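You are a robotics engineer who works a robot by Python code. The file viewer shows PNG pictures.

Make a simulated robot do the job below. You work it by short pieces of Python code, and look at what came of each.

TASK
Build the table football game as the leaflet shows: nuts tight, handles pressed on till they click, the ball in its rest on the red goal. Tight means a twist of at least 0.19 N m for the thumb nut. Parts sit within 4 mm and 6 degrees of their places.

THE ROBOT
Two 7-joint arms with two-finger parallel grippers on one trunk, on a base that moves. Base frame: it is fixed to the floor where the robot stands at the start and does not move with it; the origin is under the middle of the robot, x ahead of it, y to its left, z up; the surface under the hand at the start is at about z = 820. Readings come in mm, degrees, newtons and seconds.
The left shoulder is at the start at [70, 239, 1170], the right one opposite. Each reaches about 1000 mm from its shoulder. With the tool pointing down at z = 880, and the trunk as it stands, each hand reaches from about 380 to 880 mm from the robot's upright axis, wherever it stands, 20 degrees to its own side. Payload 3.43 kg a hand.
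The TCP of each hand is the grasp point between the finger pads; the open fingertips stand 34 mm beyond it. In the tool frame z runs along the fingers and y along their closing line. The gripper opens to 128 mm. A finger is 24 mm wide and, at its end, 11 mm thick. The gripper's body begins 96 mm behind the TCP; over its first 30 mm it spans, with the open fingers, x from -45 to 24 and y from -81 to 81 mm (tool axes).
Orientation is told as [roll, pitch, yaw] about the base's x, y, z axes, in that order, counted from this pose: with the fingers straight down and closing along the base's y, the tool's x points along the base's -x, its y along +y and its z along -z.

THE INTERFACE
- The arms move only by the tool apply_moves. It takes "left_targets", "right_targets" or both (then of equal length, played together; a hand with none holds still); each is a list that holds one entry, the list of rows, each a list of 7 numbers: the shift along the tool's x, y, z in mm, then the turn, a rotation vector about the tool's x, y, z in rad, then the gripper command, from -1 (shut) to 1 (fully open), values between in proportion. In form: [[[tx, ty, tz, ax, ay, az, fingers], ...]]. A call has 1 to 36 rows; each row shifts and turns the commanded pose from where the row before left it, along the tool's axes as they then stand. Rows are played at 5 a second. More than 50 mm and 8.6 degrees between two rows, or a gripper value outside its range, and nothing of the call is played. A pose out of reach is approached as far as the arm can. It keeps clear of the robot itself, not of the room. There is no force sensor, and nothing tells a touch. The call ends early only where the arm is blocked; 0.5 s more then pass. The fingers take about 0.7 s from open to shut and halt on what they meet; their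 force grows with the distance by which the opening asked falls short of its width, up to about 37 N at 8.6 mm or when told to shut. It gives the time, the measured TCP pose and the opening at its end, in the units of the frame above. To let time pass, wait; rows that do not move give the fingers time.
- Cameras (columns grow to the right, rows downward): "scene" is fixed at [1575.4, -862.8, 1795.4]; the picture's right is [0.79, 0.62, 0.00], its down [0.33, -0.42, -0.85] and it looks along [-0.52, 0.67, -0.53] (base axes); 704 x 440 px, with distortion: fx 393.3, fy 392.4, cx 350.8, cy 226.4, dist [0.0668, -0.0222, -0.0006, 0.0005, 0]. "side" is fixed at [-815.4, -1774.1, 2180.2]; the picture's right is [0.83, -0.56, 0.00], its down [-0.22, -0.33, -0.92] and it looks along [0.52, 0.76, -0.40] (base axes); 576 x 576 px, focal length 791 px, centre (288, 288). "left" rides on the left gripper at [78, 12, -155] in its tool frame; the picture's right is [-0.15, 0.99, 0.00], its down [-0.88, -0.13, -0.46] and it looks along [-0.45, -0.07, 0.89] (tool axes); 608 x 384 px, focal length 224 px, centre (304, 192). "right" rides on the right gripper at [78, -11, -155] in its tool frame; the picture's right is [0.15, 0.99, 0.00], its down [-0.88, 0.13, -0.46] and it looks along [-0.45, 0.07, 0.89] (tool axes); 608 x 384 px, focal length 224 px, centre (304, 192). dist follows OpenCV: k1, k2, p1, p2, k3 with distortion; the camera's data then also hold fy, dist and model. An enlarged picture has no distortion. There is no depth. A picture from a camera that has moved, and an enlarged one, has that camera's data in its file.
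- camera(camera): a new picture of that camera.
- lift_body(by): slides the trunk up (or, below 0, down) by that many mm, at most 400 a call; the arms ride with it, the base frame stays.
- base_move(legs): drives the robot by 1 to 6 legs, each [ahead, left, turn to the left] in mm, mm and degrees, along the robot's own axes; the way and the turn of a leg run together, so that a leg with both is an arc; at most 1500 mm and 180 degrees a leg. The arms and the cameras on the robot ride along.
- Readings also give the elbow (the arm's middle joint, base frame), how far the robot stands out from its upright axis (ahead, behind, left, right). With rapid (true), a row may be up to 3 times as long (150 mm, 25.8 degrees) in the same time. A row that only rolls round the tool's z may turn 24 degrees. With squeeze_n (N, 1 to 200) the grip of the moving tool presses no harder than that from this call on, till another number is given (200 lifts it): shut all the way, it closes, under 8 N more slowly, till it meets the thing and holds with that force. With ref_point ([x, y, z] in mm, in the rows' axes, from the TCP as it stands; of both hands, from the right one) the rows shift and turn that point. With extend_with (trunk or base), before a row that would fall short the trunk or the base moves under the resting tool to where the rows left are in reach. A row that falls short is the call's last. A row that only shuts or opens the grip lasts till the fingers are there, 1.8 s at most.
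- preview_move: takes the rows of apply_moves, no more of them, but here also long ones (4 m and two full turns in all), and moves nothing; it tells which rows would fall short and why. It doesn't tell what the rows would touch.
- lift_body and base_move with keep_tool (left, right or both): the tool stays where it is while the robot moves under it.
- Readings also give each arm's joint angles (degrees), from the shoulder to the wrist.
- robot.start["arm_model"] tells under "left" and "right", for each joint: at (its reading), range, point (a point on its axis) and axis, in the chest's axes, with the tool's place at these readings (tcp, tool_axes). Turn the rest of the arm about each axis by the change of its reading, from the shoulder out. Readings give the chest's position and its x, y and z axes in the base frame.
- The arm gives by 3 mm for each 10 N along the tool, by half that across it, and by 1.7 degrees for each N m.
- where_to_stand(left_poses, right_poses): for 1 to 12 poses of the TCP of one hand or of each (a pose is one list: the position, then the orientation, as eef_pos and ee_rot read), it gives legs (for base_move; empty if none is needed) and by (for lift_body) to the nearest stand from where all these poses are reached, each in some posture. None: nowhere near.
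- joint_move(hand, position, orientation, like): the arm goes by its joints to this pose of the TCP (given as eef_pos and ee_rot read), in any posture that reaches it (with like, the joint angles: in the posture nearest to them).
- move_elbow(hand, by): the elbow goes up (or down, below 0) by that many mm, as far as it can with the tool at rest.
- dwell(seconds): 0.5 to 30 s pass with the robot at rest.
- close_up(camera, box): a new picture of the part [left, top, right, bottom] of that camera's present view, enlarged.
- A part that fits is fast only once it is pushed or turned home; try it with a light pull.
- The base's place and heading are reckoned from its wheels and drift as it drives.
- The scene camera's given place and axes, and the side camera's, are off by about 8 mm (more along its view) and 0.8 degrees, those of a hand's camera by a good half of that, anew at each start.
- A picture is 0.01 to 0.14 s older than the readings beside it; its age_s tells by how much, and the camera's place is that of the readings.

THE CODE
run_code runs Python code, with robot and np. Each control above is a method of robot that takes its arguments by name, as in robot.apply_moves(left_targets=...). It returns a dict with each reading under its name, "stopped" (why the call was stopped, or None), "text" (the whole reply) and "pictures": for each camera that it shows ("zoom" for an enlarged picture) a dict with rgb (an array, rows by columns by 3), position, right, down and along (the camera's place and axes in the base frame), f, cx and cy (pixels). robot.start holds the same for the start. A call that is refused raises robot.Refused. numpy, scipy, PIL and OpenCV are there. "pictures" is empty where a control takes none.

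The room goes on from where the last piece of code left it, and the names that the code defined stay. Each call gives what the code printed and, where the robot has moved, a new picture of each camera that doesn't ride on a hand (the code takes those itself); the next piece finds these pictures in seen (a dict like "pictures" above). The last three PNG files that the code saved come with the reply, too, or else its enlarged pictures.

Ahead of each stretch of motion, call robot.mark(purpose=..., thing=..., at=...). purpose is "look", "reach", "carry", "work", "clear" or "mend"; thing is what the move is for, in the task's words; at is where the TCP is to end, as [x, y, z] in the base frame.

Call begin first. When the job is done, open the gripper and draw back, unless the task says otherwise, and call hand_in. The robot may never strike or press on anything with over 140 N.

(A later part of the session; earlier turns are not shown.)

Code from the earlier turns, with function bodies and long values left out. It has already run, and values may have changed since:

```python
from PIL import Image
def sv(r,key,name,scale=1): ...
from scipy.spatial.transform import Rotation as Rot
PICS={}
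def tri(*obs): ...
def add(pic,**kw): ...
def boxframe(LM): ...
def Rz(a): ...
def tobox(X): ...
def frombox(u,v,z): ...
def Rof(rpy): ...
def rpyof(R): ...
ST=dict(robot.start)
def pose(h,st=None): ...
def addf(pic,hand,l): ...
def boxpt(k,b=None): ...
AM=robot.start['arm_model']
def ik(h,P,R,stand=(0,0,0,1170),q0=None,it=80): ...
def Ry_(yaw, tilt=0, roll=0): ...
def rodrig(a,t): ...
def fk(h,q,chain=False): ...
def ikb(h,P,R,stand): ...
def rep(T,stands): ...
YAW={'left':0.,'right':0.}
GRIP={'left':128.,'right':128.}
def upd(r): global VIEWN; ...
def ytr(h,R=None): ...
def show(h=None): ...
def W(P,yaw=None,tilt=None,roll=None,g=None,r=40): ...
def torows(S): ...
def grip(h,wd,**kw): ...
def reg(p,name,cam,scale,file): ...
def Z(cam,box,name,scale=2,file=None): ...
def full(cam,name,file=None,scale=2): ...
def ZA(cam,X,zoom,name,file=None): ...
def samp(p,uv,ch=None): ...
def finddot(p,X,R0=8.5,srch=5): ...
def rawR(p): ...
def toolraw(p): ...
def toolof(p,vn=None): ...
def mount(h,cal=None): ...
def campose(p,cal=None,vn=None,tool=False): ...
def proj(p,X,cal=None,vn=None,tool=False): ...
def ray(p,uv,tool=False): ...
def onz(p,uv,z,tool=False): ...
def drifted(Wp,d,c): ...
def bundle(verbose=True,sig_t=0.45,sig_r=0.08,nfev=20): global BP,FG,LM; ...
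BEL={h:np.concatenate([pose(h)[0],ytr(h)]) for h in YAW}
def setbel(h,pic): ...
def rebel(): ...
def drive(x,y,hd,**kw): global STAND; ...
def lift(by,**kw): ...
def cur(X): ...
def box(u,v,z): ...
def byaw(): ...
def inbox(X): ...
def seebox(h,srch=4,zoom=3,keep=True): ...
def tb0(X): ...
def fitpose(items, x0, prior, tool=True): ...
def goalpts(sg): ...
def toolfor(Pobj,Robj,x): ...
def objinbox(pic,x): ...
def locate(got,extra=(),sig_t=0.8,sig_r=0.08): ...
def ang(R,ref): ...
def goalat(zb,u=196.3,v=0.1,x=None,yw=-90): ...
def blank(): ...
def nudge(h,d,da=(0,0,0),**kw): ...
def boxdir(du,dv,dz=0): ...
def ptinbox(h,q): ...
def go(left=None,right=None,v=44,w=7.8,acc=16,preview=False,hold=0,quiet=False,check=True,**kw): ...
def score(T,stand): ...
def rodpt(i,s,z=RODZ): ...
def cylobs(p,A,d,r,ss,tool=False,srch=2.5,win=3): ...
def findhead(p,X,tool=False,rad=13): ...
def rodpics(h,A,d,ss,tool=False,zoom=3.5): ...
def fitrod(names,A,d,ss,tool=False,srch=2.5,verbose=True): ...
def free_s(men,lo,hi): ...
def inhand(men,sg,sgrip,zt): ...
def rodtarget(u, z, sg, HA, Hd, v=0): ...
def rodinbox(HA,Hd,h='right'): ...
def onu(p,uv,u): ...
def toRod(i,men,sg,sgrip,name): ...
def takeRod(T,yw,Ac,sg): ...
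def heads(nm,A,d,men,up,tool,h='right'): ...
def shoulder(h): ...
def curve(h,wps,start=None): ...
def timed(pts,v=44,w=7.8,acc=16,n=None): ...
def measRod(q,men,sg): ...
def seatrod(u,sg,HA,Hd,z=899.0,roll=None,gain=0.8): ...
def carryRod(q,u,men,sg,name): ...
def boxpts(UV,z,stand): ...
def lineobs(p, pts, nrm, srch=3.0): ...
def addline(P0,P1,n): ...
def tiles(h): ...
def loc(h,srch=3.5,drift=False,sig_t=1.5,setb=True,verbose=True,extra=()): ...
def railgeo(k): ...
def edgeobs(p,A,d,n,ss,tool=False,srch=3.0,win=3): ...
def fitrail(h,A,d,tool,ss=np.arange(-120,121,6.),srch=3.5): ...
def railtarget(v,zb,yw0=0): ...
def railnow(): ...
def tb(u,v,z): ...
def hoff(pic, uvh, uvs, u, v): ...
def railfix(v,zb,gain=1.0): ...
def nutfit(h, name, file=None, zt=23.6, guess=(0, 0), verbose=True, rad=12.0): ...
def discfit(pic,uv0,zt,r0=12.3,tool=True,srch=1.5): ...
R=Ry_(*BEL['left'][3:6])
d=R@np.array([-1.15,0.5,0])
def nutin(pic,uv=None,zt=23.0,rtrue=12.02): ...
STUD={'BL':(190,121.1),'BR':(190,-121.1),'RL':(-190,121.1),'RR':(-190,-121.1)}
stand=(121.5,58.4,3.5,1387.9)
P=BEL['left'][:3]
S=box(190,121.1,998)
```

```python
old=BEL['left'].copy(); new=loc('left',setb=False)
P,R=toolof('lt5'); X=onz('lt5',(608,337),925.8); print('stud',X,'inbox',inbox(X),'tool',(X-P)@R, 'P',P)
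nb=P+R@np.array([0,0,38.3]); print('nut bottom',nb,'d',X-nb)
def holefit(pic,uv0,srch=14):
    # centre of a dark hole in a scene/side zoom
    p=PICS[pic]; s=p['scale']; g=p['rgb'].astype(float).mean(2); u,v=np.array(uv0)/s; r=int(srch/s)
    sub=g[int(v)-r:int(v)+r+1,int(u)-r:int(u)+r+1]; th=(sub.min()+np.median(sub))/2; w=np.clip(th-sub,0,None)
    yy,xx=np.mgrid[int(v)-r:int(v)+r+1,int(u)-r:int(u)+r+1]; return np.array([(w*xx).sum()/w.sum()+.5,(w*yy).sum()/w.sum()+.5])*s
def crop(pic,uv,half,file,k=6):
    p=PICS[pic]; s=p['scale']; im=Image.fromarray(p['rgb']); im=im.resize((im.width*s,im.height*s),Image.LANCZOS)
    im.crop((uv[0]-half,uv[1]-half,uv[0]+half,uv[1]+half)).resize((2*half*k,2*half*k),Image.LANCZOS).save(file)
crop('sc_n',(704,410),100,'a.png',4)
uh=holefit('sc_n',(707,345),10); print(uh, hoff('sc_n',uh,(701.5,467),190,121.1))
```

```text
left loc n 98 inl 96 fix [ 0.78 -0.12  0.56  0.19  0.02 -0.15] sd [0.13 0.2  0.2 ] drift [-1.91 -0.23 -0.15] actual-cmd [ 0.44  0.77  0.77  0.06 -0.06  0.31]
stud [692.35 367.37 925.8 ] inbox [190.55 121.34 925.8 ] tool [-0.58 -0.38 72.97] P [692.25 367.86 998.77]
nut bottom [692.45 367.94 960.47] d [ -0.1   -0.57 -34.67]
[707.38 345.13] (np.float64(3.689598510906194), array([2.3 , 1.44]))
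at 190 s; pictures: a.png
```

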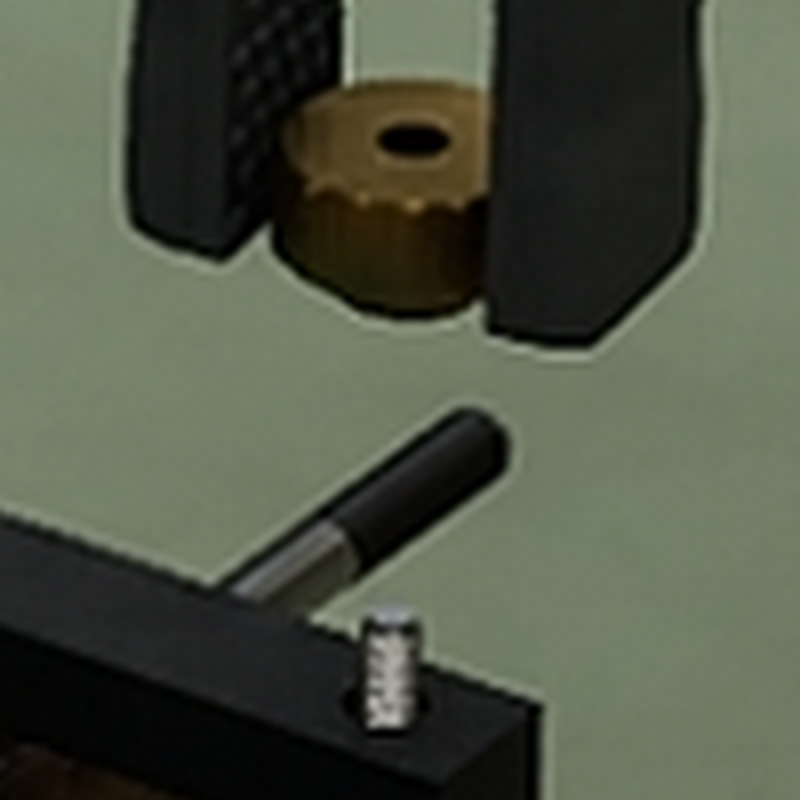

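```python
nudge('left',[-0.3,-0.65,-32.5],v=12,acc=8); show('left')
nutfit('left','lt6','a.png',zt=40)
print(nutin('lt6'))
new=loc('left',setb=False); P,R=toolof('lt6'); nb=P+R@np.array([0,0,38.3]); print('nut bottom in box',inbox(nb))
def two(u,v,z=932,half=60):
    ims=[]
    for cam,nm in(('scene','sc_n'),('side','sd_n')):
        ZA(cam,tb(u,v,z),6,nm); c=proj(nm,tb(u,v,z)).round().astype(int); crop(nm,c,half,'_t.png',5); ims.append(Image.open('_t.png').copy()); print(nm,'crop origin',c-half,'k 5')
    im=Image.new('RGB',(ims[0].width*2,ims[0].height)); im.paste(ims[0],(0,0)); im.paste(ims[1],(ims[0].width,0)); im.save('b.png')
two(190,121.1)
```

```text
left [693.7 366.8 965.7] [280.3   0.2   0.3] w 24.9 q [67.4, 46.1, -85.9, 99.9, -108.0, 80.4, 151.5]
t 191.6 stopped None base [121.5, 58.4, 3.5] chest z 1388.5
(array([-0.1 , -0.05, 23.  ]), np.float64(12.054998679057158), 1.0, array([ 0.11, -0.01, 22.5 ]))
left loc n 78 inl 76 fix [ 0.2   0.52 -0.64  0.14  0.04 -0.08] sd [0.13 0.25 0.21] drift [-1.91 -0.23 -0.15] actual-cmd [0.92 1.51 0.27 0.15 0.02 0.26]
nut bottom in box [190.84 121.93 927.48]
sc_n crop origin [641 383] k 5
sd_n crop origin [515 517] k 5
at 192 s; pictures: scene, side, a.png, _t.png, b.png
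```

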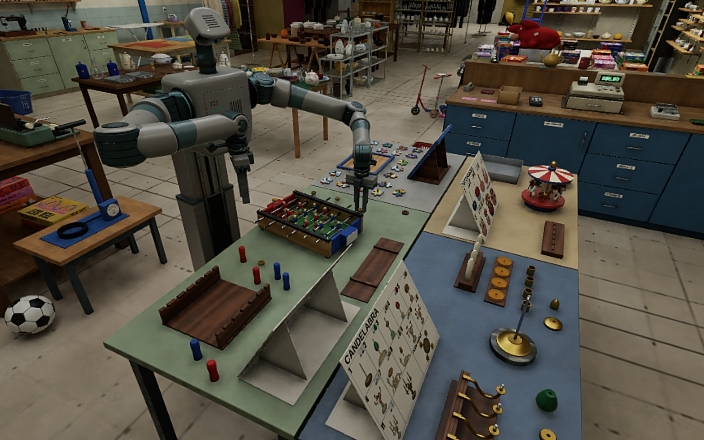

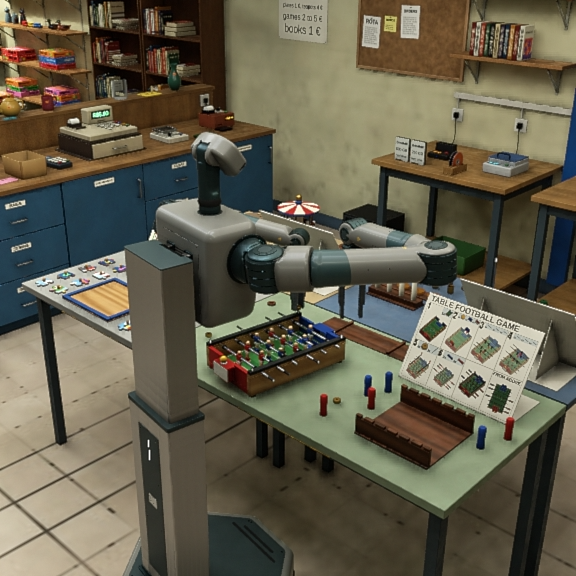

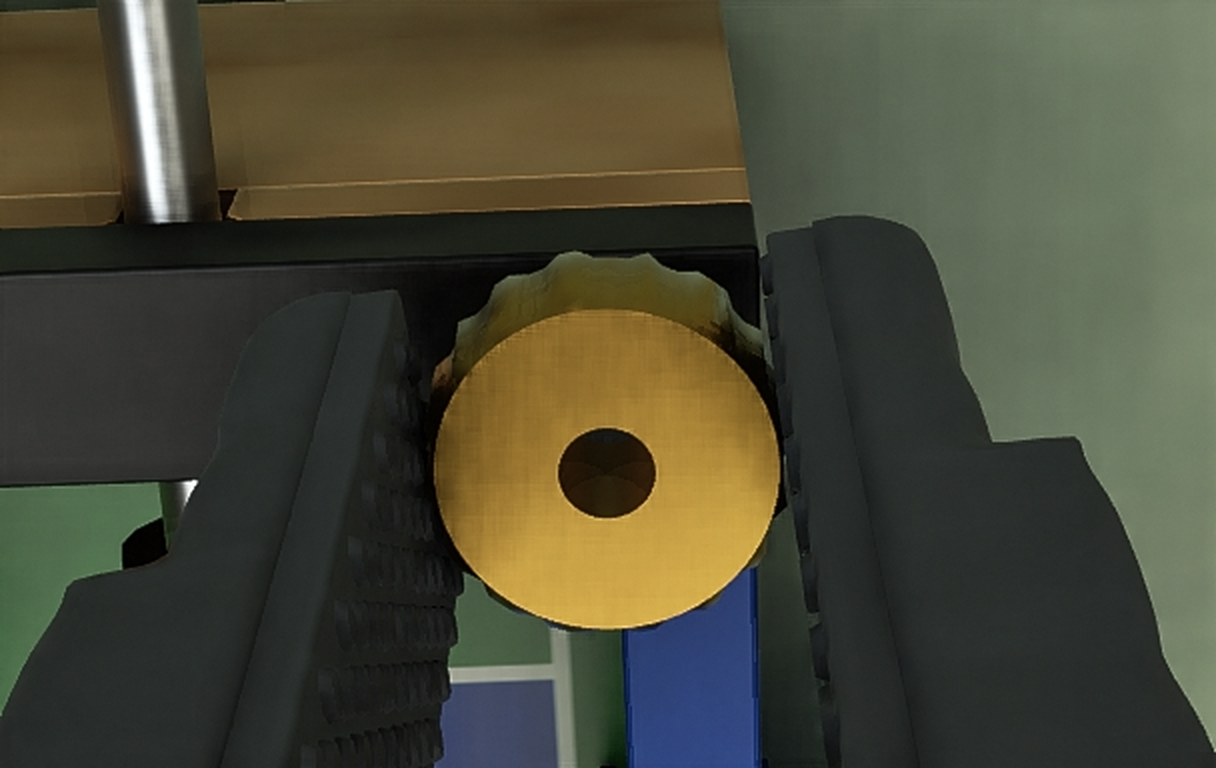

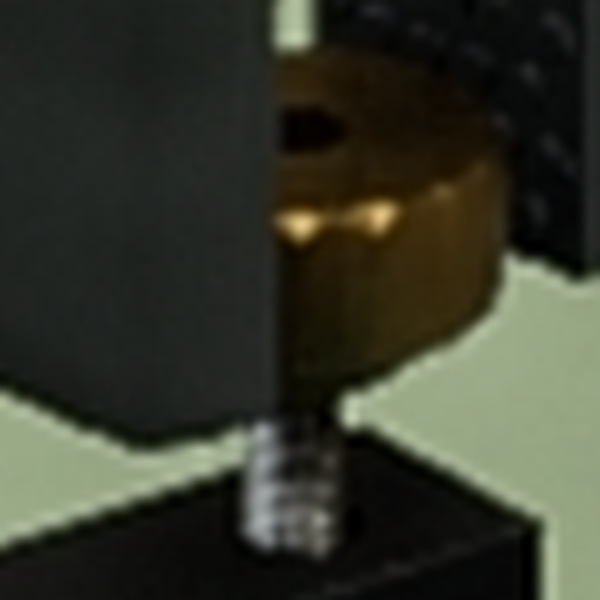

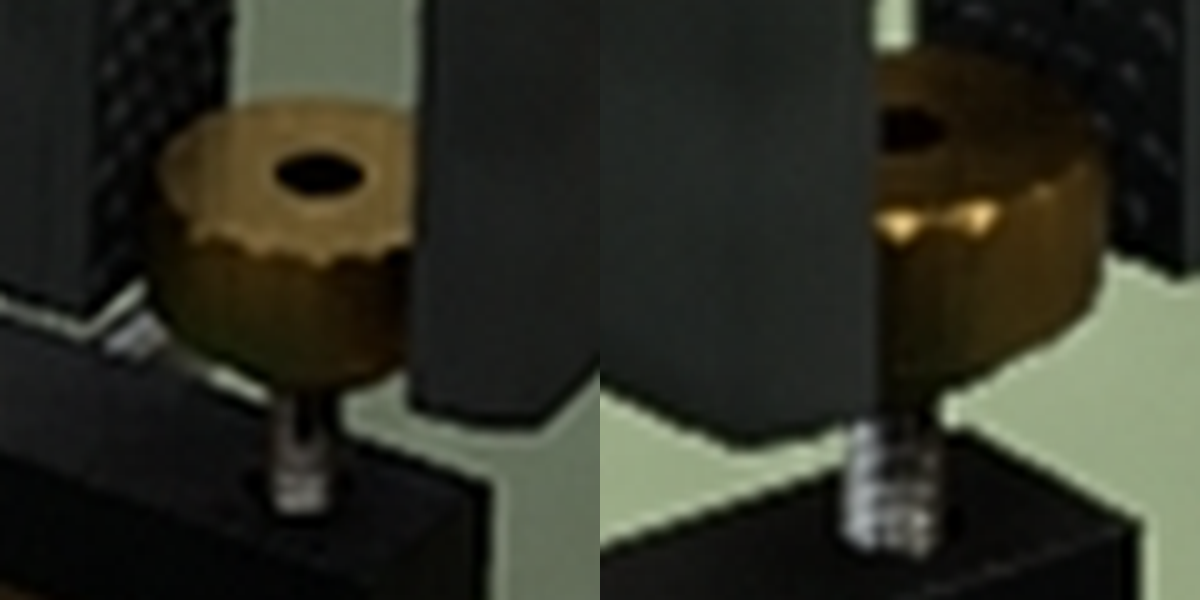

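```python
b=BEL['left']; p1=b[:3]+boxdir(-0.4,-0.6,-0.5); p2=p1+[0,0,-3.8]
go(left=[W(p1,r=0.5),W(p2)],v=1.5,acc=1.5,quiet=True); show('left')
def nstate(h,k,file='a.png',pics=True):
    nutfit(h,'nt',file,zt=40); c,r,q,c2=nutin('nt')
    P,R=toolof('nt'); top=P+R@c2
    print('nut in hand',c2,'q',q,'nut top in box (readings)',inbox(top),'tcp-cmd',P-BEL[h][:3],'rot-cmd',ytr(h,R)-BEL[h][3:6])
    if pics: two(*STUD[k])
    return c2
def two(u,v,z=928,half=60):
    ims=[]
    for cam,nm in(('scene','sc_n'),('side','sd_n')):
        p=ZA(cam,tb(u,v,z),6,nm); c=proj(nm,tb(u,v,z)).round().astype(int); im=Image.fromarray(p['rgb']); im=im.resize((im.width*2,im.height*2),Image.LANCZOS)
        ims.append(im.crop((c[0]-half,c[1]-half,c[0]+half,c[1]+half)).resize((half*10,half*10),Image.LANCZOS))
        ax=(proj(nm,np.array([tb(u,v,zz) for zz in(916,926,936,946)]))-(c-half))*5+[half*10*(cam=='side'),0]; print(nm,'origin',c-half,'axis z916/926/936/946',ax.round().tolist())
    im=Image.new('RGB',(ims[0].width*2,ims[0].height)); im.paste(ims[0],(0,0)); im.paste(ims[1],(ims[0].width,0)); im.save('b.png')
nstate('left','BL'); new=loc('left',setb=False); P,R=toolof('nt'); print(inbox(P+R@np.array([0,0,38.3])))
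```

```text
left [692.8 366.8 961.8] [280.3   0.2   0.3] w 24.9 q [67.1, 45.9, -85.9, 99.8, -108.3, 80.2, 151.6]
t 192.8 stopped None base [121.5, 58.4, 3.5] chest z 1388.5
nut in hand [ 0.1  -0.01 22.52] q 0.9722222222222222 nut top in box (readings) [189.49 120.73 939.8 ] tcp-cmd [0.09 0.81 1.12] rot-cmd [0.29 0.13 0.25]
sc_n origin [641 381] axis z916/926/936/946 [[295.0, 437.0], [299.0, 322.0], [304.0, 206.0], [308.0, 89.0]]
sd_n origin [515 517] axis z916/926/936/946 [[897.0, 476.0], [899.0, 328.0], [900.0, 181.0], [902.0, 32.0]]
left loc n 80 inl 78 fix [ 0.77  0.12  0.02  0.14  0.03 -0.12] sd [0.13 0.25 0.19] drift [-1.91 -0.23 -0.15] actual-cmd [ 0.87  0.93  1.14  0.18 -0.01  0.25]
[190.35 120.78 924.04]
at 193 s; pictures: scene, side, a.png, b.png
```

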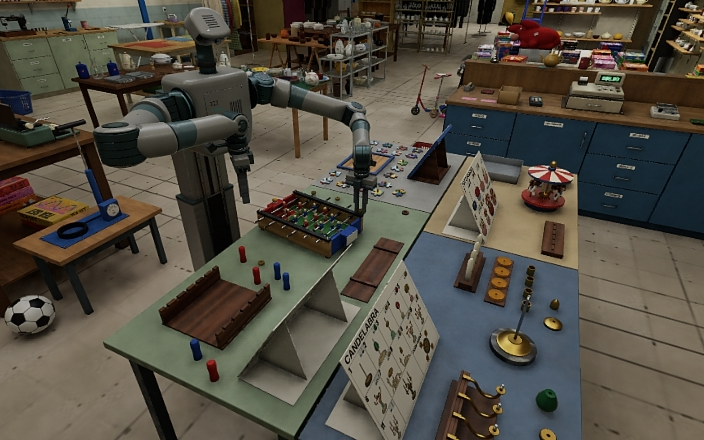

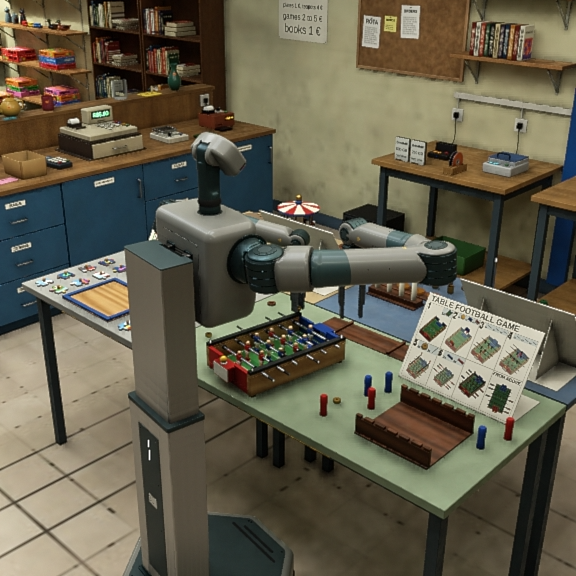

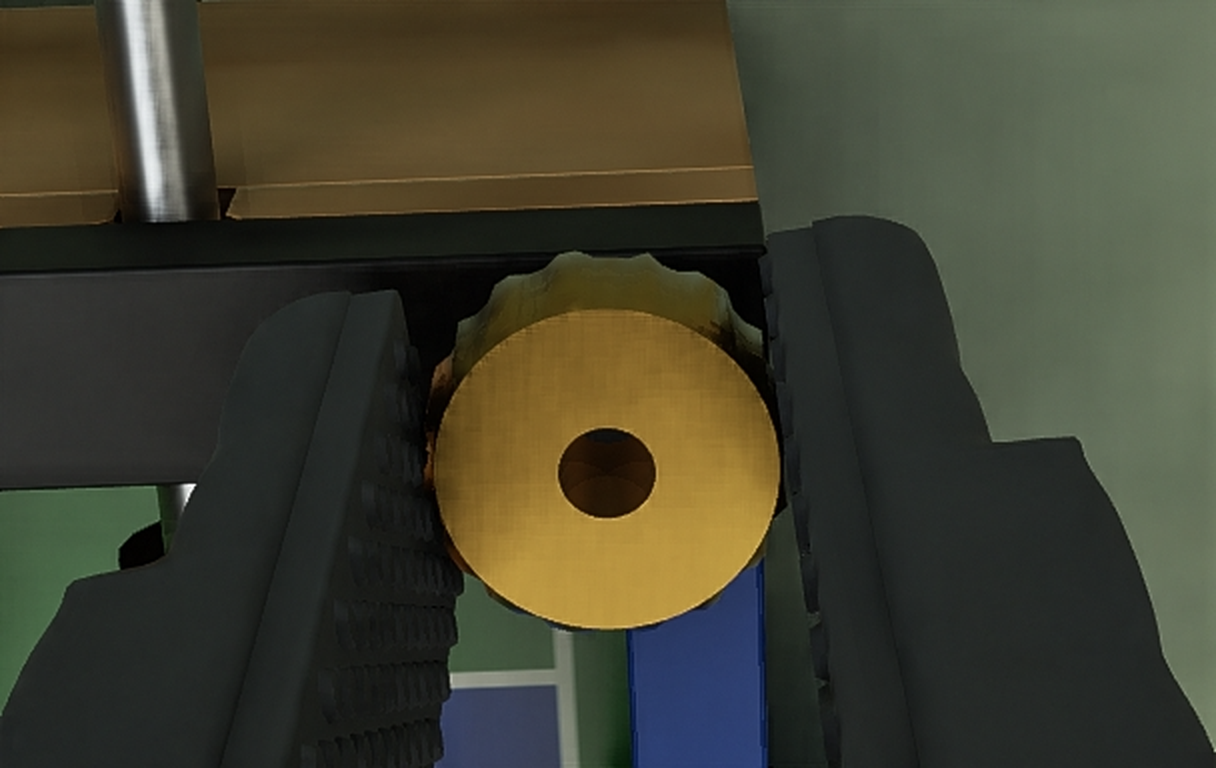

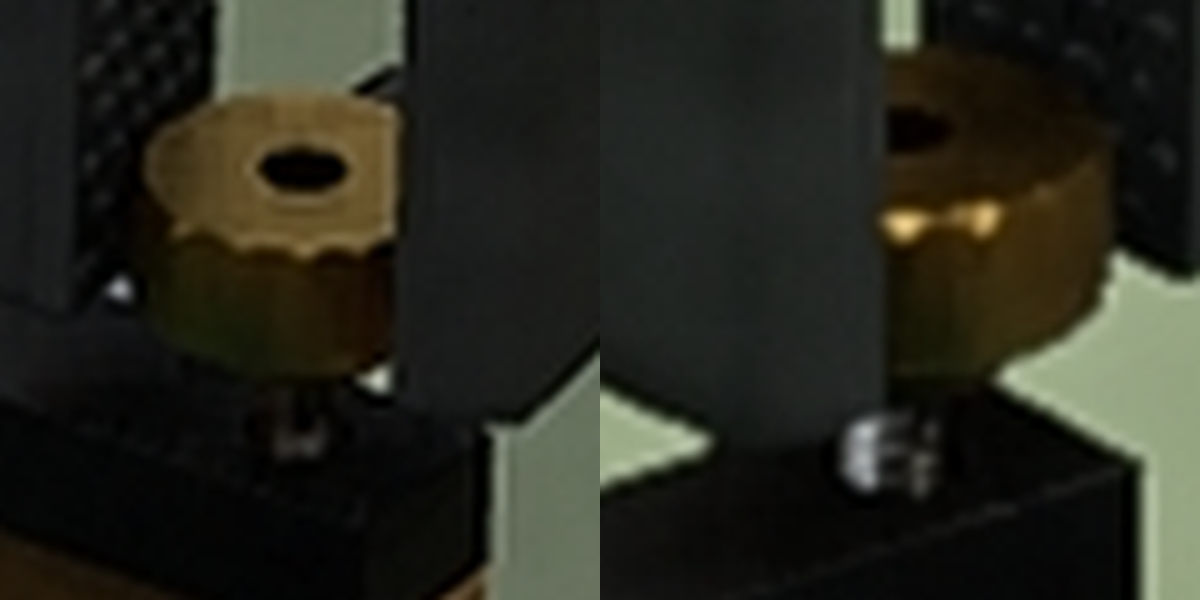

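```python
def rollrows(h,deg,g,step=23.5):
    # deg>0: clockwise seen from above (about the tool's +z)
    n=int(np.ceil(abs(deg)/step+0.9)); w=np.ones(n); 
    if n>2: w[0]=w[-1]=0.55
    a=deg*w/w.sum()
    if abs(a).max()>23.9: return rollrows(h,deg,g,step-1)
    return [[0,0,0,0,0,float(np.radians(x)),float(np.clip(g/64-1,-1,1))] for x in a]
def play(h,rows,**kw):
    r=robot.apply_moves(**{h+'_targets':[rows]},**kw)
    P=BEL[h][:3].copy(); R=Ry_(*BEL[h][3:6]); yw=BEL[h][3]
    for row in rows:
        P=P+R@np.array(row[:3]); R=R@Rot.from_rotvec(row[3:6]).as_matrix(); YAW[h]=yw; yw=ytr(h,R)[0]
    YAW[h]=yw; BEL[h]=np.concatenate([P,ytr(h,R)]); GRIP[h]=(rows[-1][6]+1)*64; upd(r)
    if r['stopped'] or np.linalg.norm(pose(h)[0]-P)>12 or abs(ytr(h)[0]-yw)>6:
        print(r['text']); raise RuntimeError('stopped or short')
    return r
def zrow(dz,g): return [[0,0,float(dz),0,0,0,float(np.clip(g/64-1,-1,1))]]
robot.mark(purpose='work',thing='thumb nut',at=[float(x) for x in box(190,121.1,954)])
play('left',zrow(2.0,0)+rollrows('left',300,0)); show('left'); print(BEL['left'])
nstate('left','BL'); new=loc('left',setb=False); P,R=toolof('nt'); print(inbox(P+R@np.array([0,0,38.3])))
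```

```text
left [692.1 365.7 958.2] [-20.   -0.3   0. ] w 24.9 q [81.8, 44.1, -108.8, 98.8, -100.4, 66.9, -145.4]
t 196.4 stopped None base [121.5, 58.4, 3.5] chest z 1391.8
[691.15 365.82 959.2  -20.    -0.     0.  ]
nut in hand [ 0.3  -0.01 22.57] q 0.9444444444444444 nut top in box (readings) [189.66 120.07 936.2 ] tcp-cmd [ 0.74  0.1  -0.43] rot-cmd [ 0.08 -0.21  0.  ]
sc_n origin [641 381] axis z916/926/936/946 [[295.0, 437.0], [299.0, 322.0], [304.0, 206.0], [308.0, 89.0]]
sd_n origin [515 517] axis z916/926/936/946 [[897.0, 476.0], [899.0, 328.0], [900.0, 181.0], [902.0, 32.0]]
left loc n 117 inl 117 fix [ 0.37  1.44 -0.25 -0.    0.04  0.06] sd [0.13 0.11 0.2 ] drift [-1.91 -0.23 -0.15] actual-cmd [ 1.11  1.54 -0.68  0.14 -0.24 -0.01]
[190.31 121.39 920.22]
at 196 s; pictures: scene, side, a.png, b.png
```

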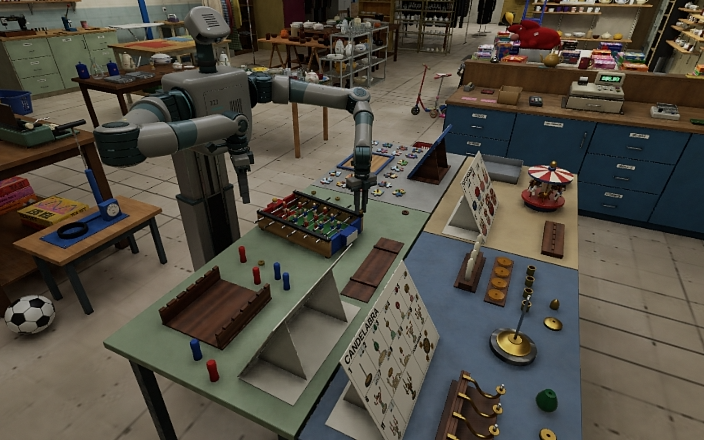

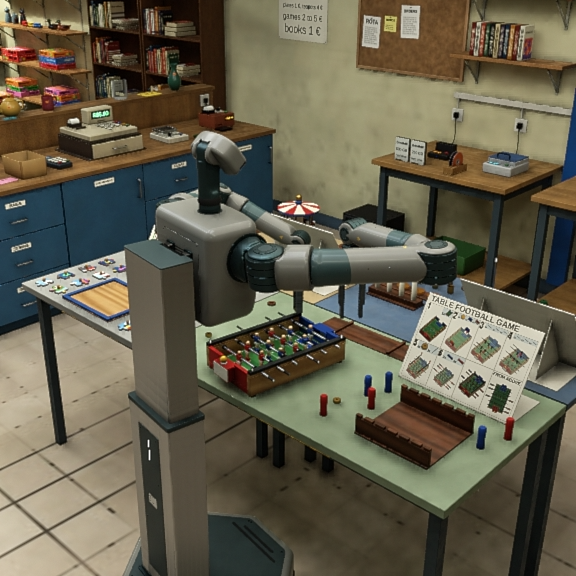

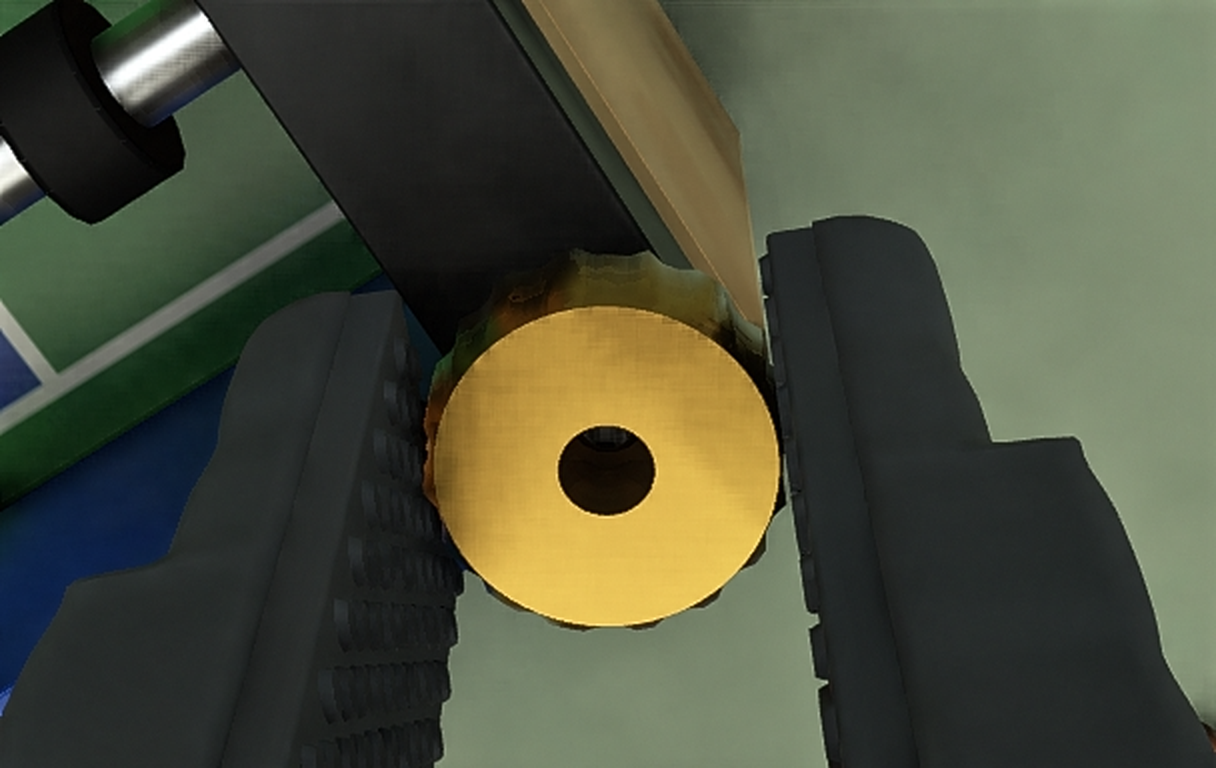

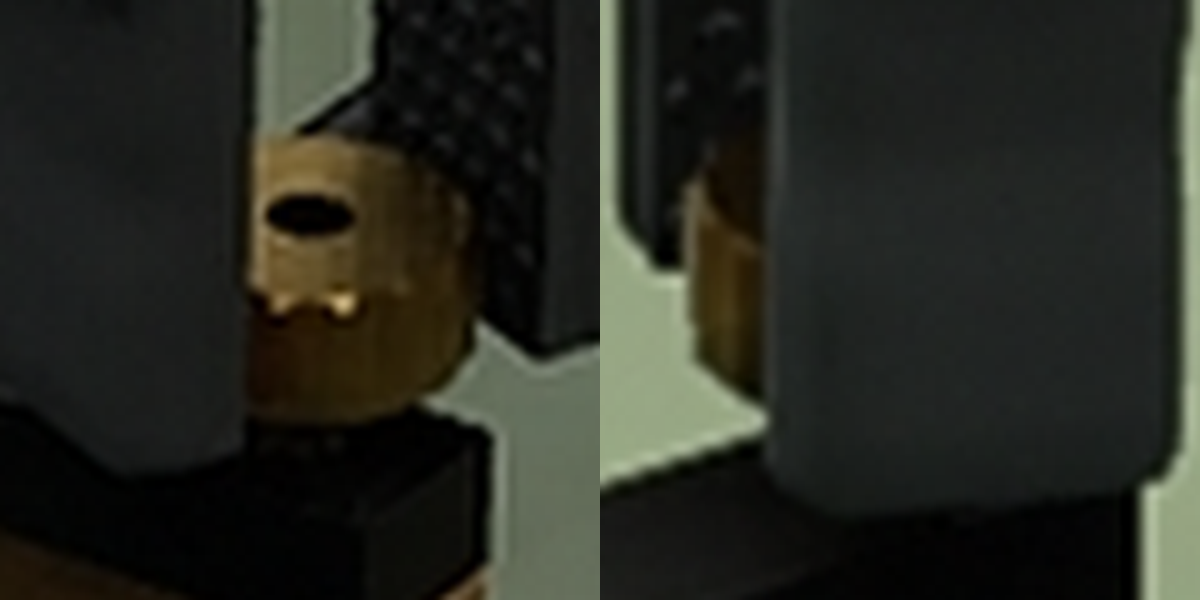

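```python
def grow(g): return [[0,0,0,0,0,0,float(np.clip(g/64-1,-1,1))]]
play('left',grow(37)+rollrows('left',-300,37)); show('left'); print(BEL['left'])
nstate('left','BL'); new=loc('left',setb=False); P,R=toolof('nt'); print(inbox(P+R@np.array([0,0,38.3])))
```

```text
left [692.  366.7 958.7] [280.1  -0.1  -0.2] w 36.9 q [67.8, 45.7, -87.2, 99.0, -107.6, 79.5, 151.2]
t 200.3 stopped None base [121.5, 58.4, 3.5] chest z 1388.4
[691.15 365.82 959.2  280.    -0.     0.  ]
nut in hand [ 0.28 -0.28 23.45] q 1.0 nut top in box (readings) [189.43 121.04 936.28] tcp-cmd [0.5  0.95 0.54] rot-cmd [ 0.07 -0.04 -0.17]
sc_n origin [641 381] axis z916/926/936/946 [[295.0, 437.0], [299.0, 322.0], [304.0, 206.0], [308.0, 89.0]]
sd_n origin [515 517] axis z916/926/936/946 [[897.0, 476.0], [899.0, 328.0], [900.0, 181.0], [902.0, 32.0]]
left loc n 81 inl 78 fix [ 1.1   0.47 -0.74  0.05  0.01 -0.03] sd [0.1  0.19 0.2 ] drift [-1.91 -0.23 -0.15] actual-cmd [ 1.6   1.42 -0.2   0.04 -0.08 -0.18]
[190.82 121.24 920.7 ]
at 200 s; pictures: scene, side, a.png, b.png
```

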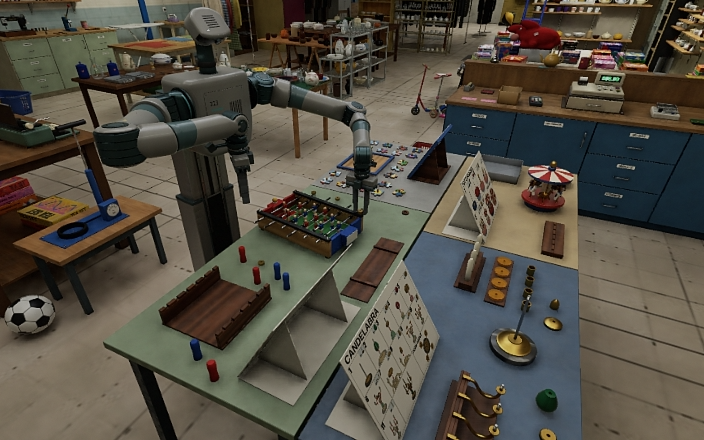

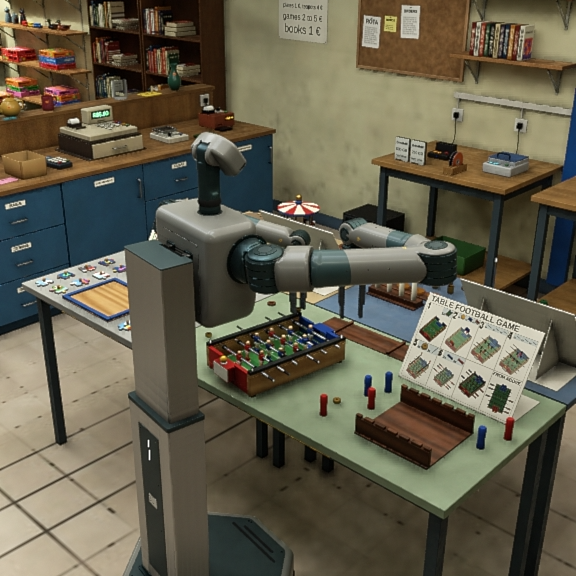

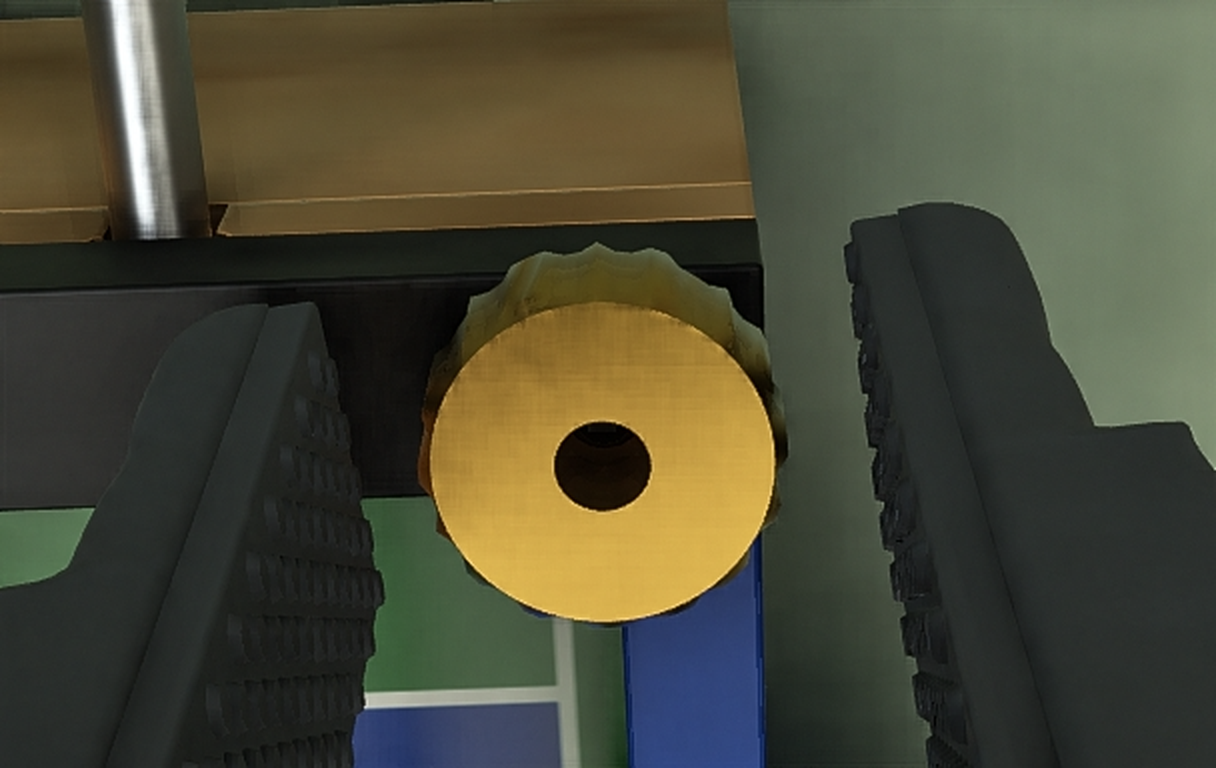

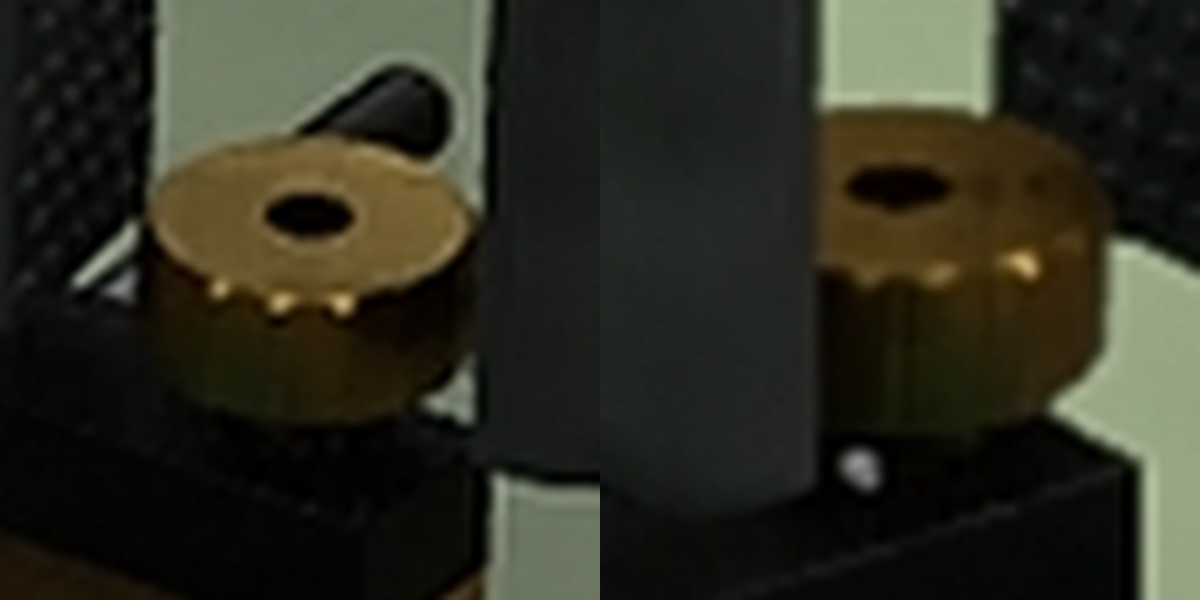

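```python
play('left',zrow(0.7,37)+grow(0)+zrow(1.2,0)+rollrows('left',300,0)); show('left'); print(BEL['left'])
nstate('left','BL'); new=loc('left',setb=False); P,R=toolof('nt'); print(inbox(P+R@np.array([0,0,38.3])))
```

```text
left [692.4 366.8 956.2] [-20.2  -0.    0. ] w 25.1 q [81.6, 44.0, -108.9, 98.7, -100.6, 66.6, -145.7]
t 204.7 stopped None base [121.5, 58.4, 3.5] chest z 1392.1
[691.15 365.82 957.3  -20.    -0.     0.  ]
nut in hand [ 0.52  0.01 22.6 ] q 0.9444444444444444 nut top in box (readings) [189.35 120.87 934.4 ] tcp-cmd [ 0.53  0.82 -0.3 ] rot-cmd [-0.22 -0.04 -0.03]
sc_n origin [641 381] axis z916/926/936/946 [[295.0, 437.0], [299.0, 322.0], [304.0, 206.0], [308.0, 89.0]]
sd_n origin [515 517] axis z916/926/936/946 [[897.0, 476.0], [899.0, 328.0], [900.0, 181.0], [902.0, 32.0]]
left loc n 115 inl 115 fix [0.78 0.62 0.56 0.03 0.05 0.17] sd [0.13 0.11 0.2 ] drift [-1.91 -0.23 -0.15] actual-cmd [ 1.3   1.44  0.26 -0.05 -0.1  -0.01]
[190.59 121.25 919.26]
at 205 s; pictures: scene, side, a.png, b.png
```

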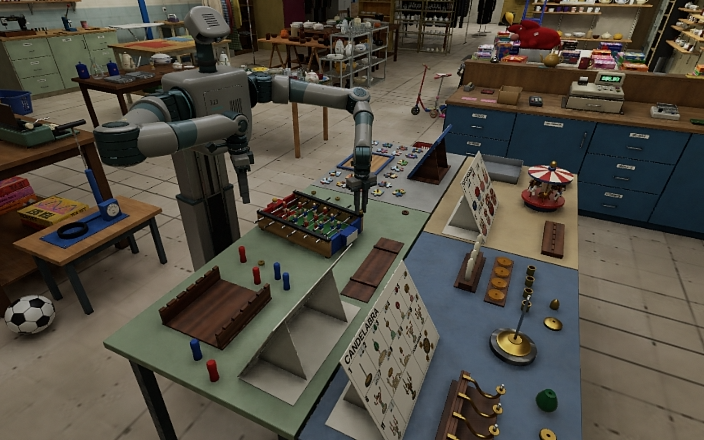

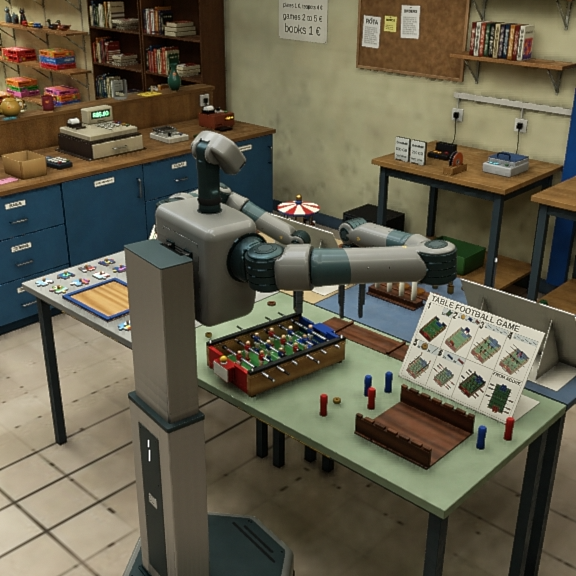

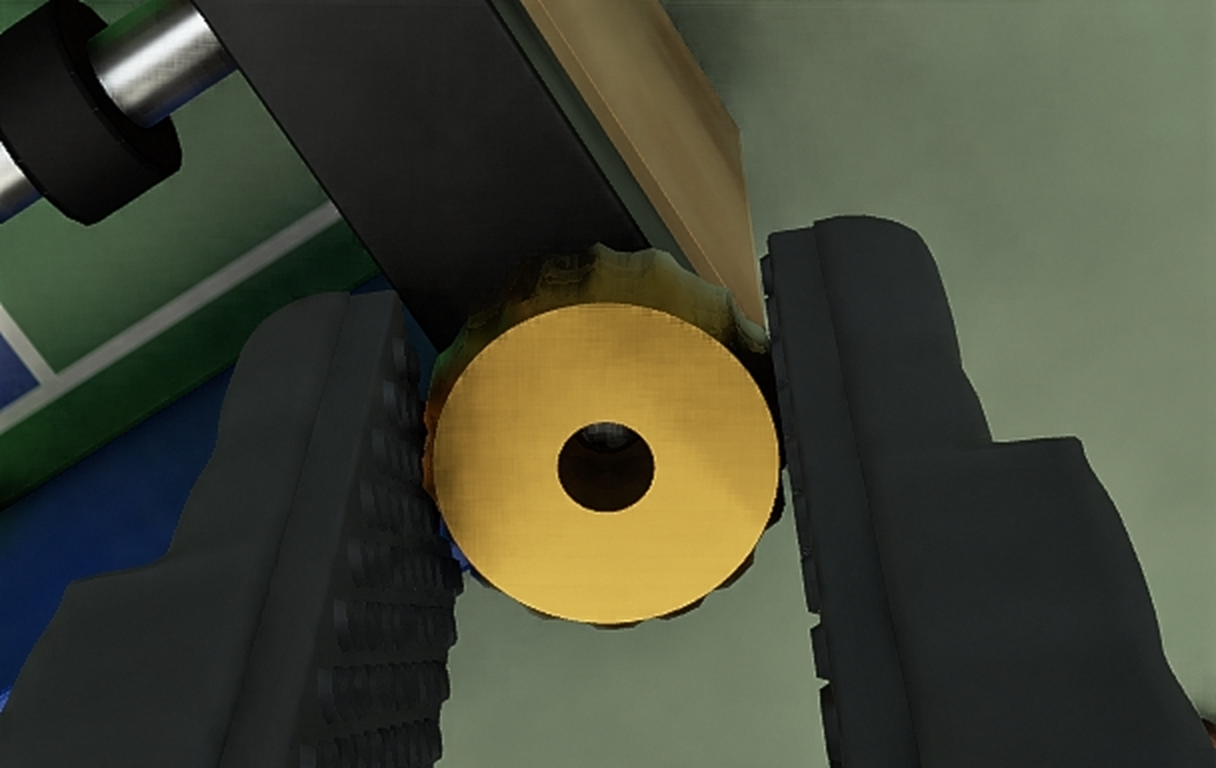

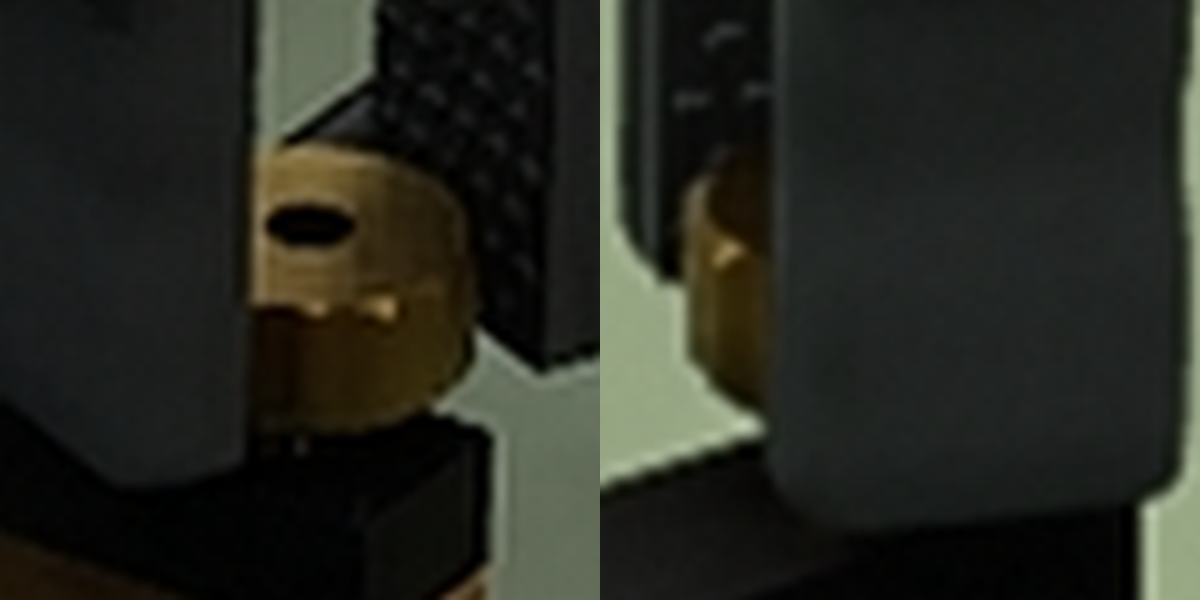

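```python
def nutz(k,z0,cam='scene'):
    u,v=STUD[k]; p=ZA(cam,tb(u,v,928),6,'nz'); uv=holefit('nz',proj('nz',tb(u,v,z0)),10); uv=holefit('nz',uv,10)
    zs=np.arange(915,950,.02); ax=proj('nz',np.array([tb(u,v,z) for z in zs])); z=np.interp(uv[1],ax[::-1,1],zs[::-1]); return round(float(z),2),round(float(uv[0]-np.interp(z,zs,ax[:,0])),2)
print(nutz('BL',934.5))
def stroke(h,back,fwd,dz=0.9,op=37):
    play(h,grow(op)+rollrows(h,-back,op)); 
    play(h,grow(0)+zrow(dz,0)+rollrows(h,fwd,0))
stroke('left',310,320); show('left'); print(nutz('BL',933.6))
stroke('left',320,320); show('left'); print(nutz('BL',932.7))
nstate('left','BL')
```

```text
(934.25, 1.54)
left [692.9 366.2 955.3] [-29.9   0.2   0.1] w 25.1 q [82.5, 43.9, -110.4, 98.9, -100.4, 65.5, -154.9]
t 213.2 stopped None base [121.5, 58.4, 3.5] chest z 1391.3
(933.39, 1.27)
left [692.  366.5 954.5] [-29.8   0.3   0.3] w 25.0 q [82.6, 44.0, -110.5, 99.4, -100.8, 65.6, -154.4]
t 221.6 stopped None base [121.5, 58.4, 3.5] chest z 1389.7
(932.57, 1.23)
nut in hand [ 0.64  0.01 21.65] q 1.0 nut top in box (readings) [189.49 120.52 933.23] tcp-cmd [ 0.59  0.3  -0.62] rot-cmd [0.24 0.3  0.28]
sc_n origin [641 381] axis z916/926/936/946 [[295.0, 437.0], [299.0, 322.0], [304.0, 206.0], [308.0, 89.0]]
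sd_n origin [515 517] axis z916/926/936/946 [[897.0, 476.0], [899.0, 328.0], [900.0, 181.0], [902.0, 32.0]]
at 222 s; pictures: scene, side, a.png, b.png
```

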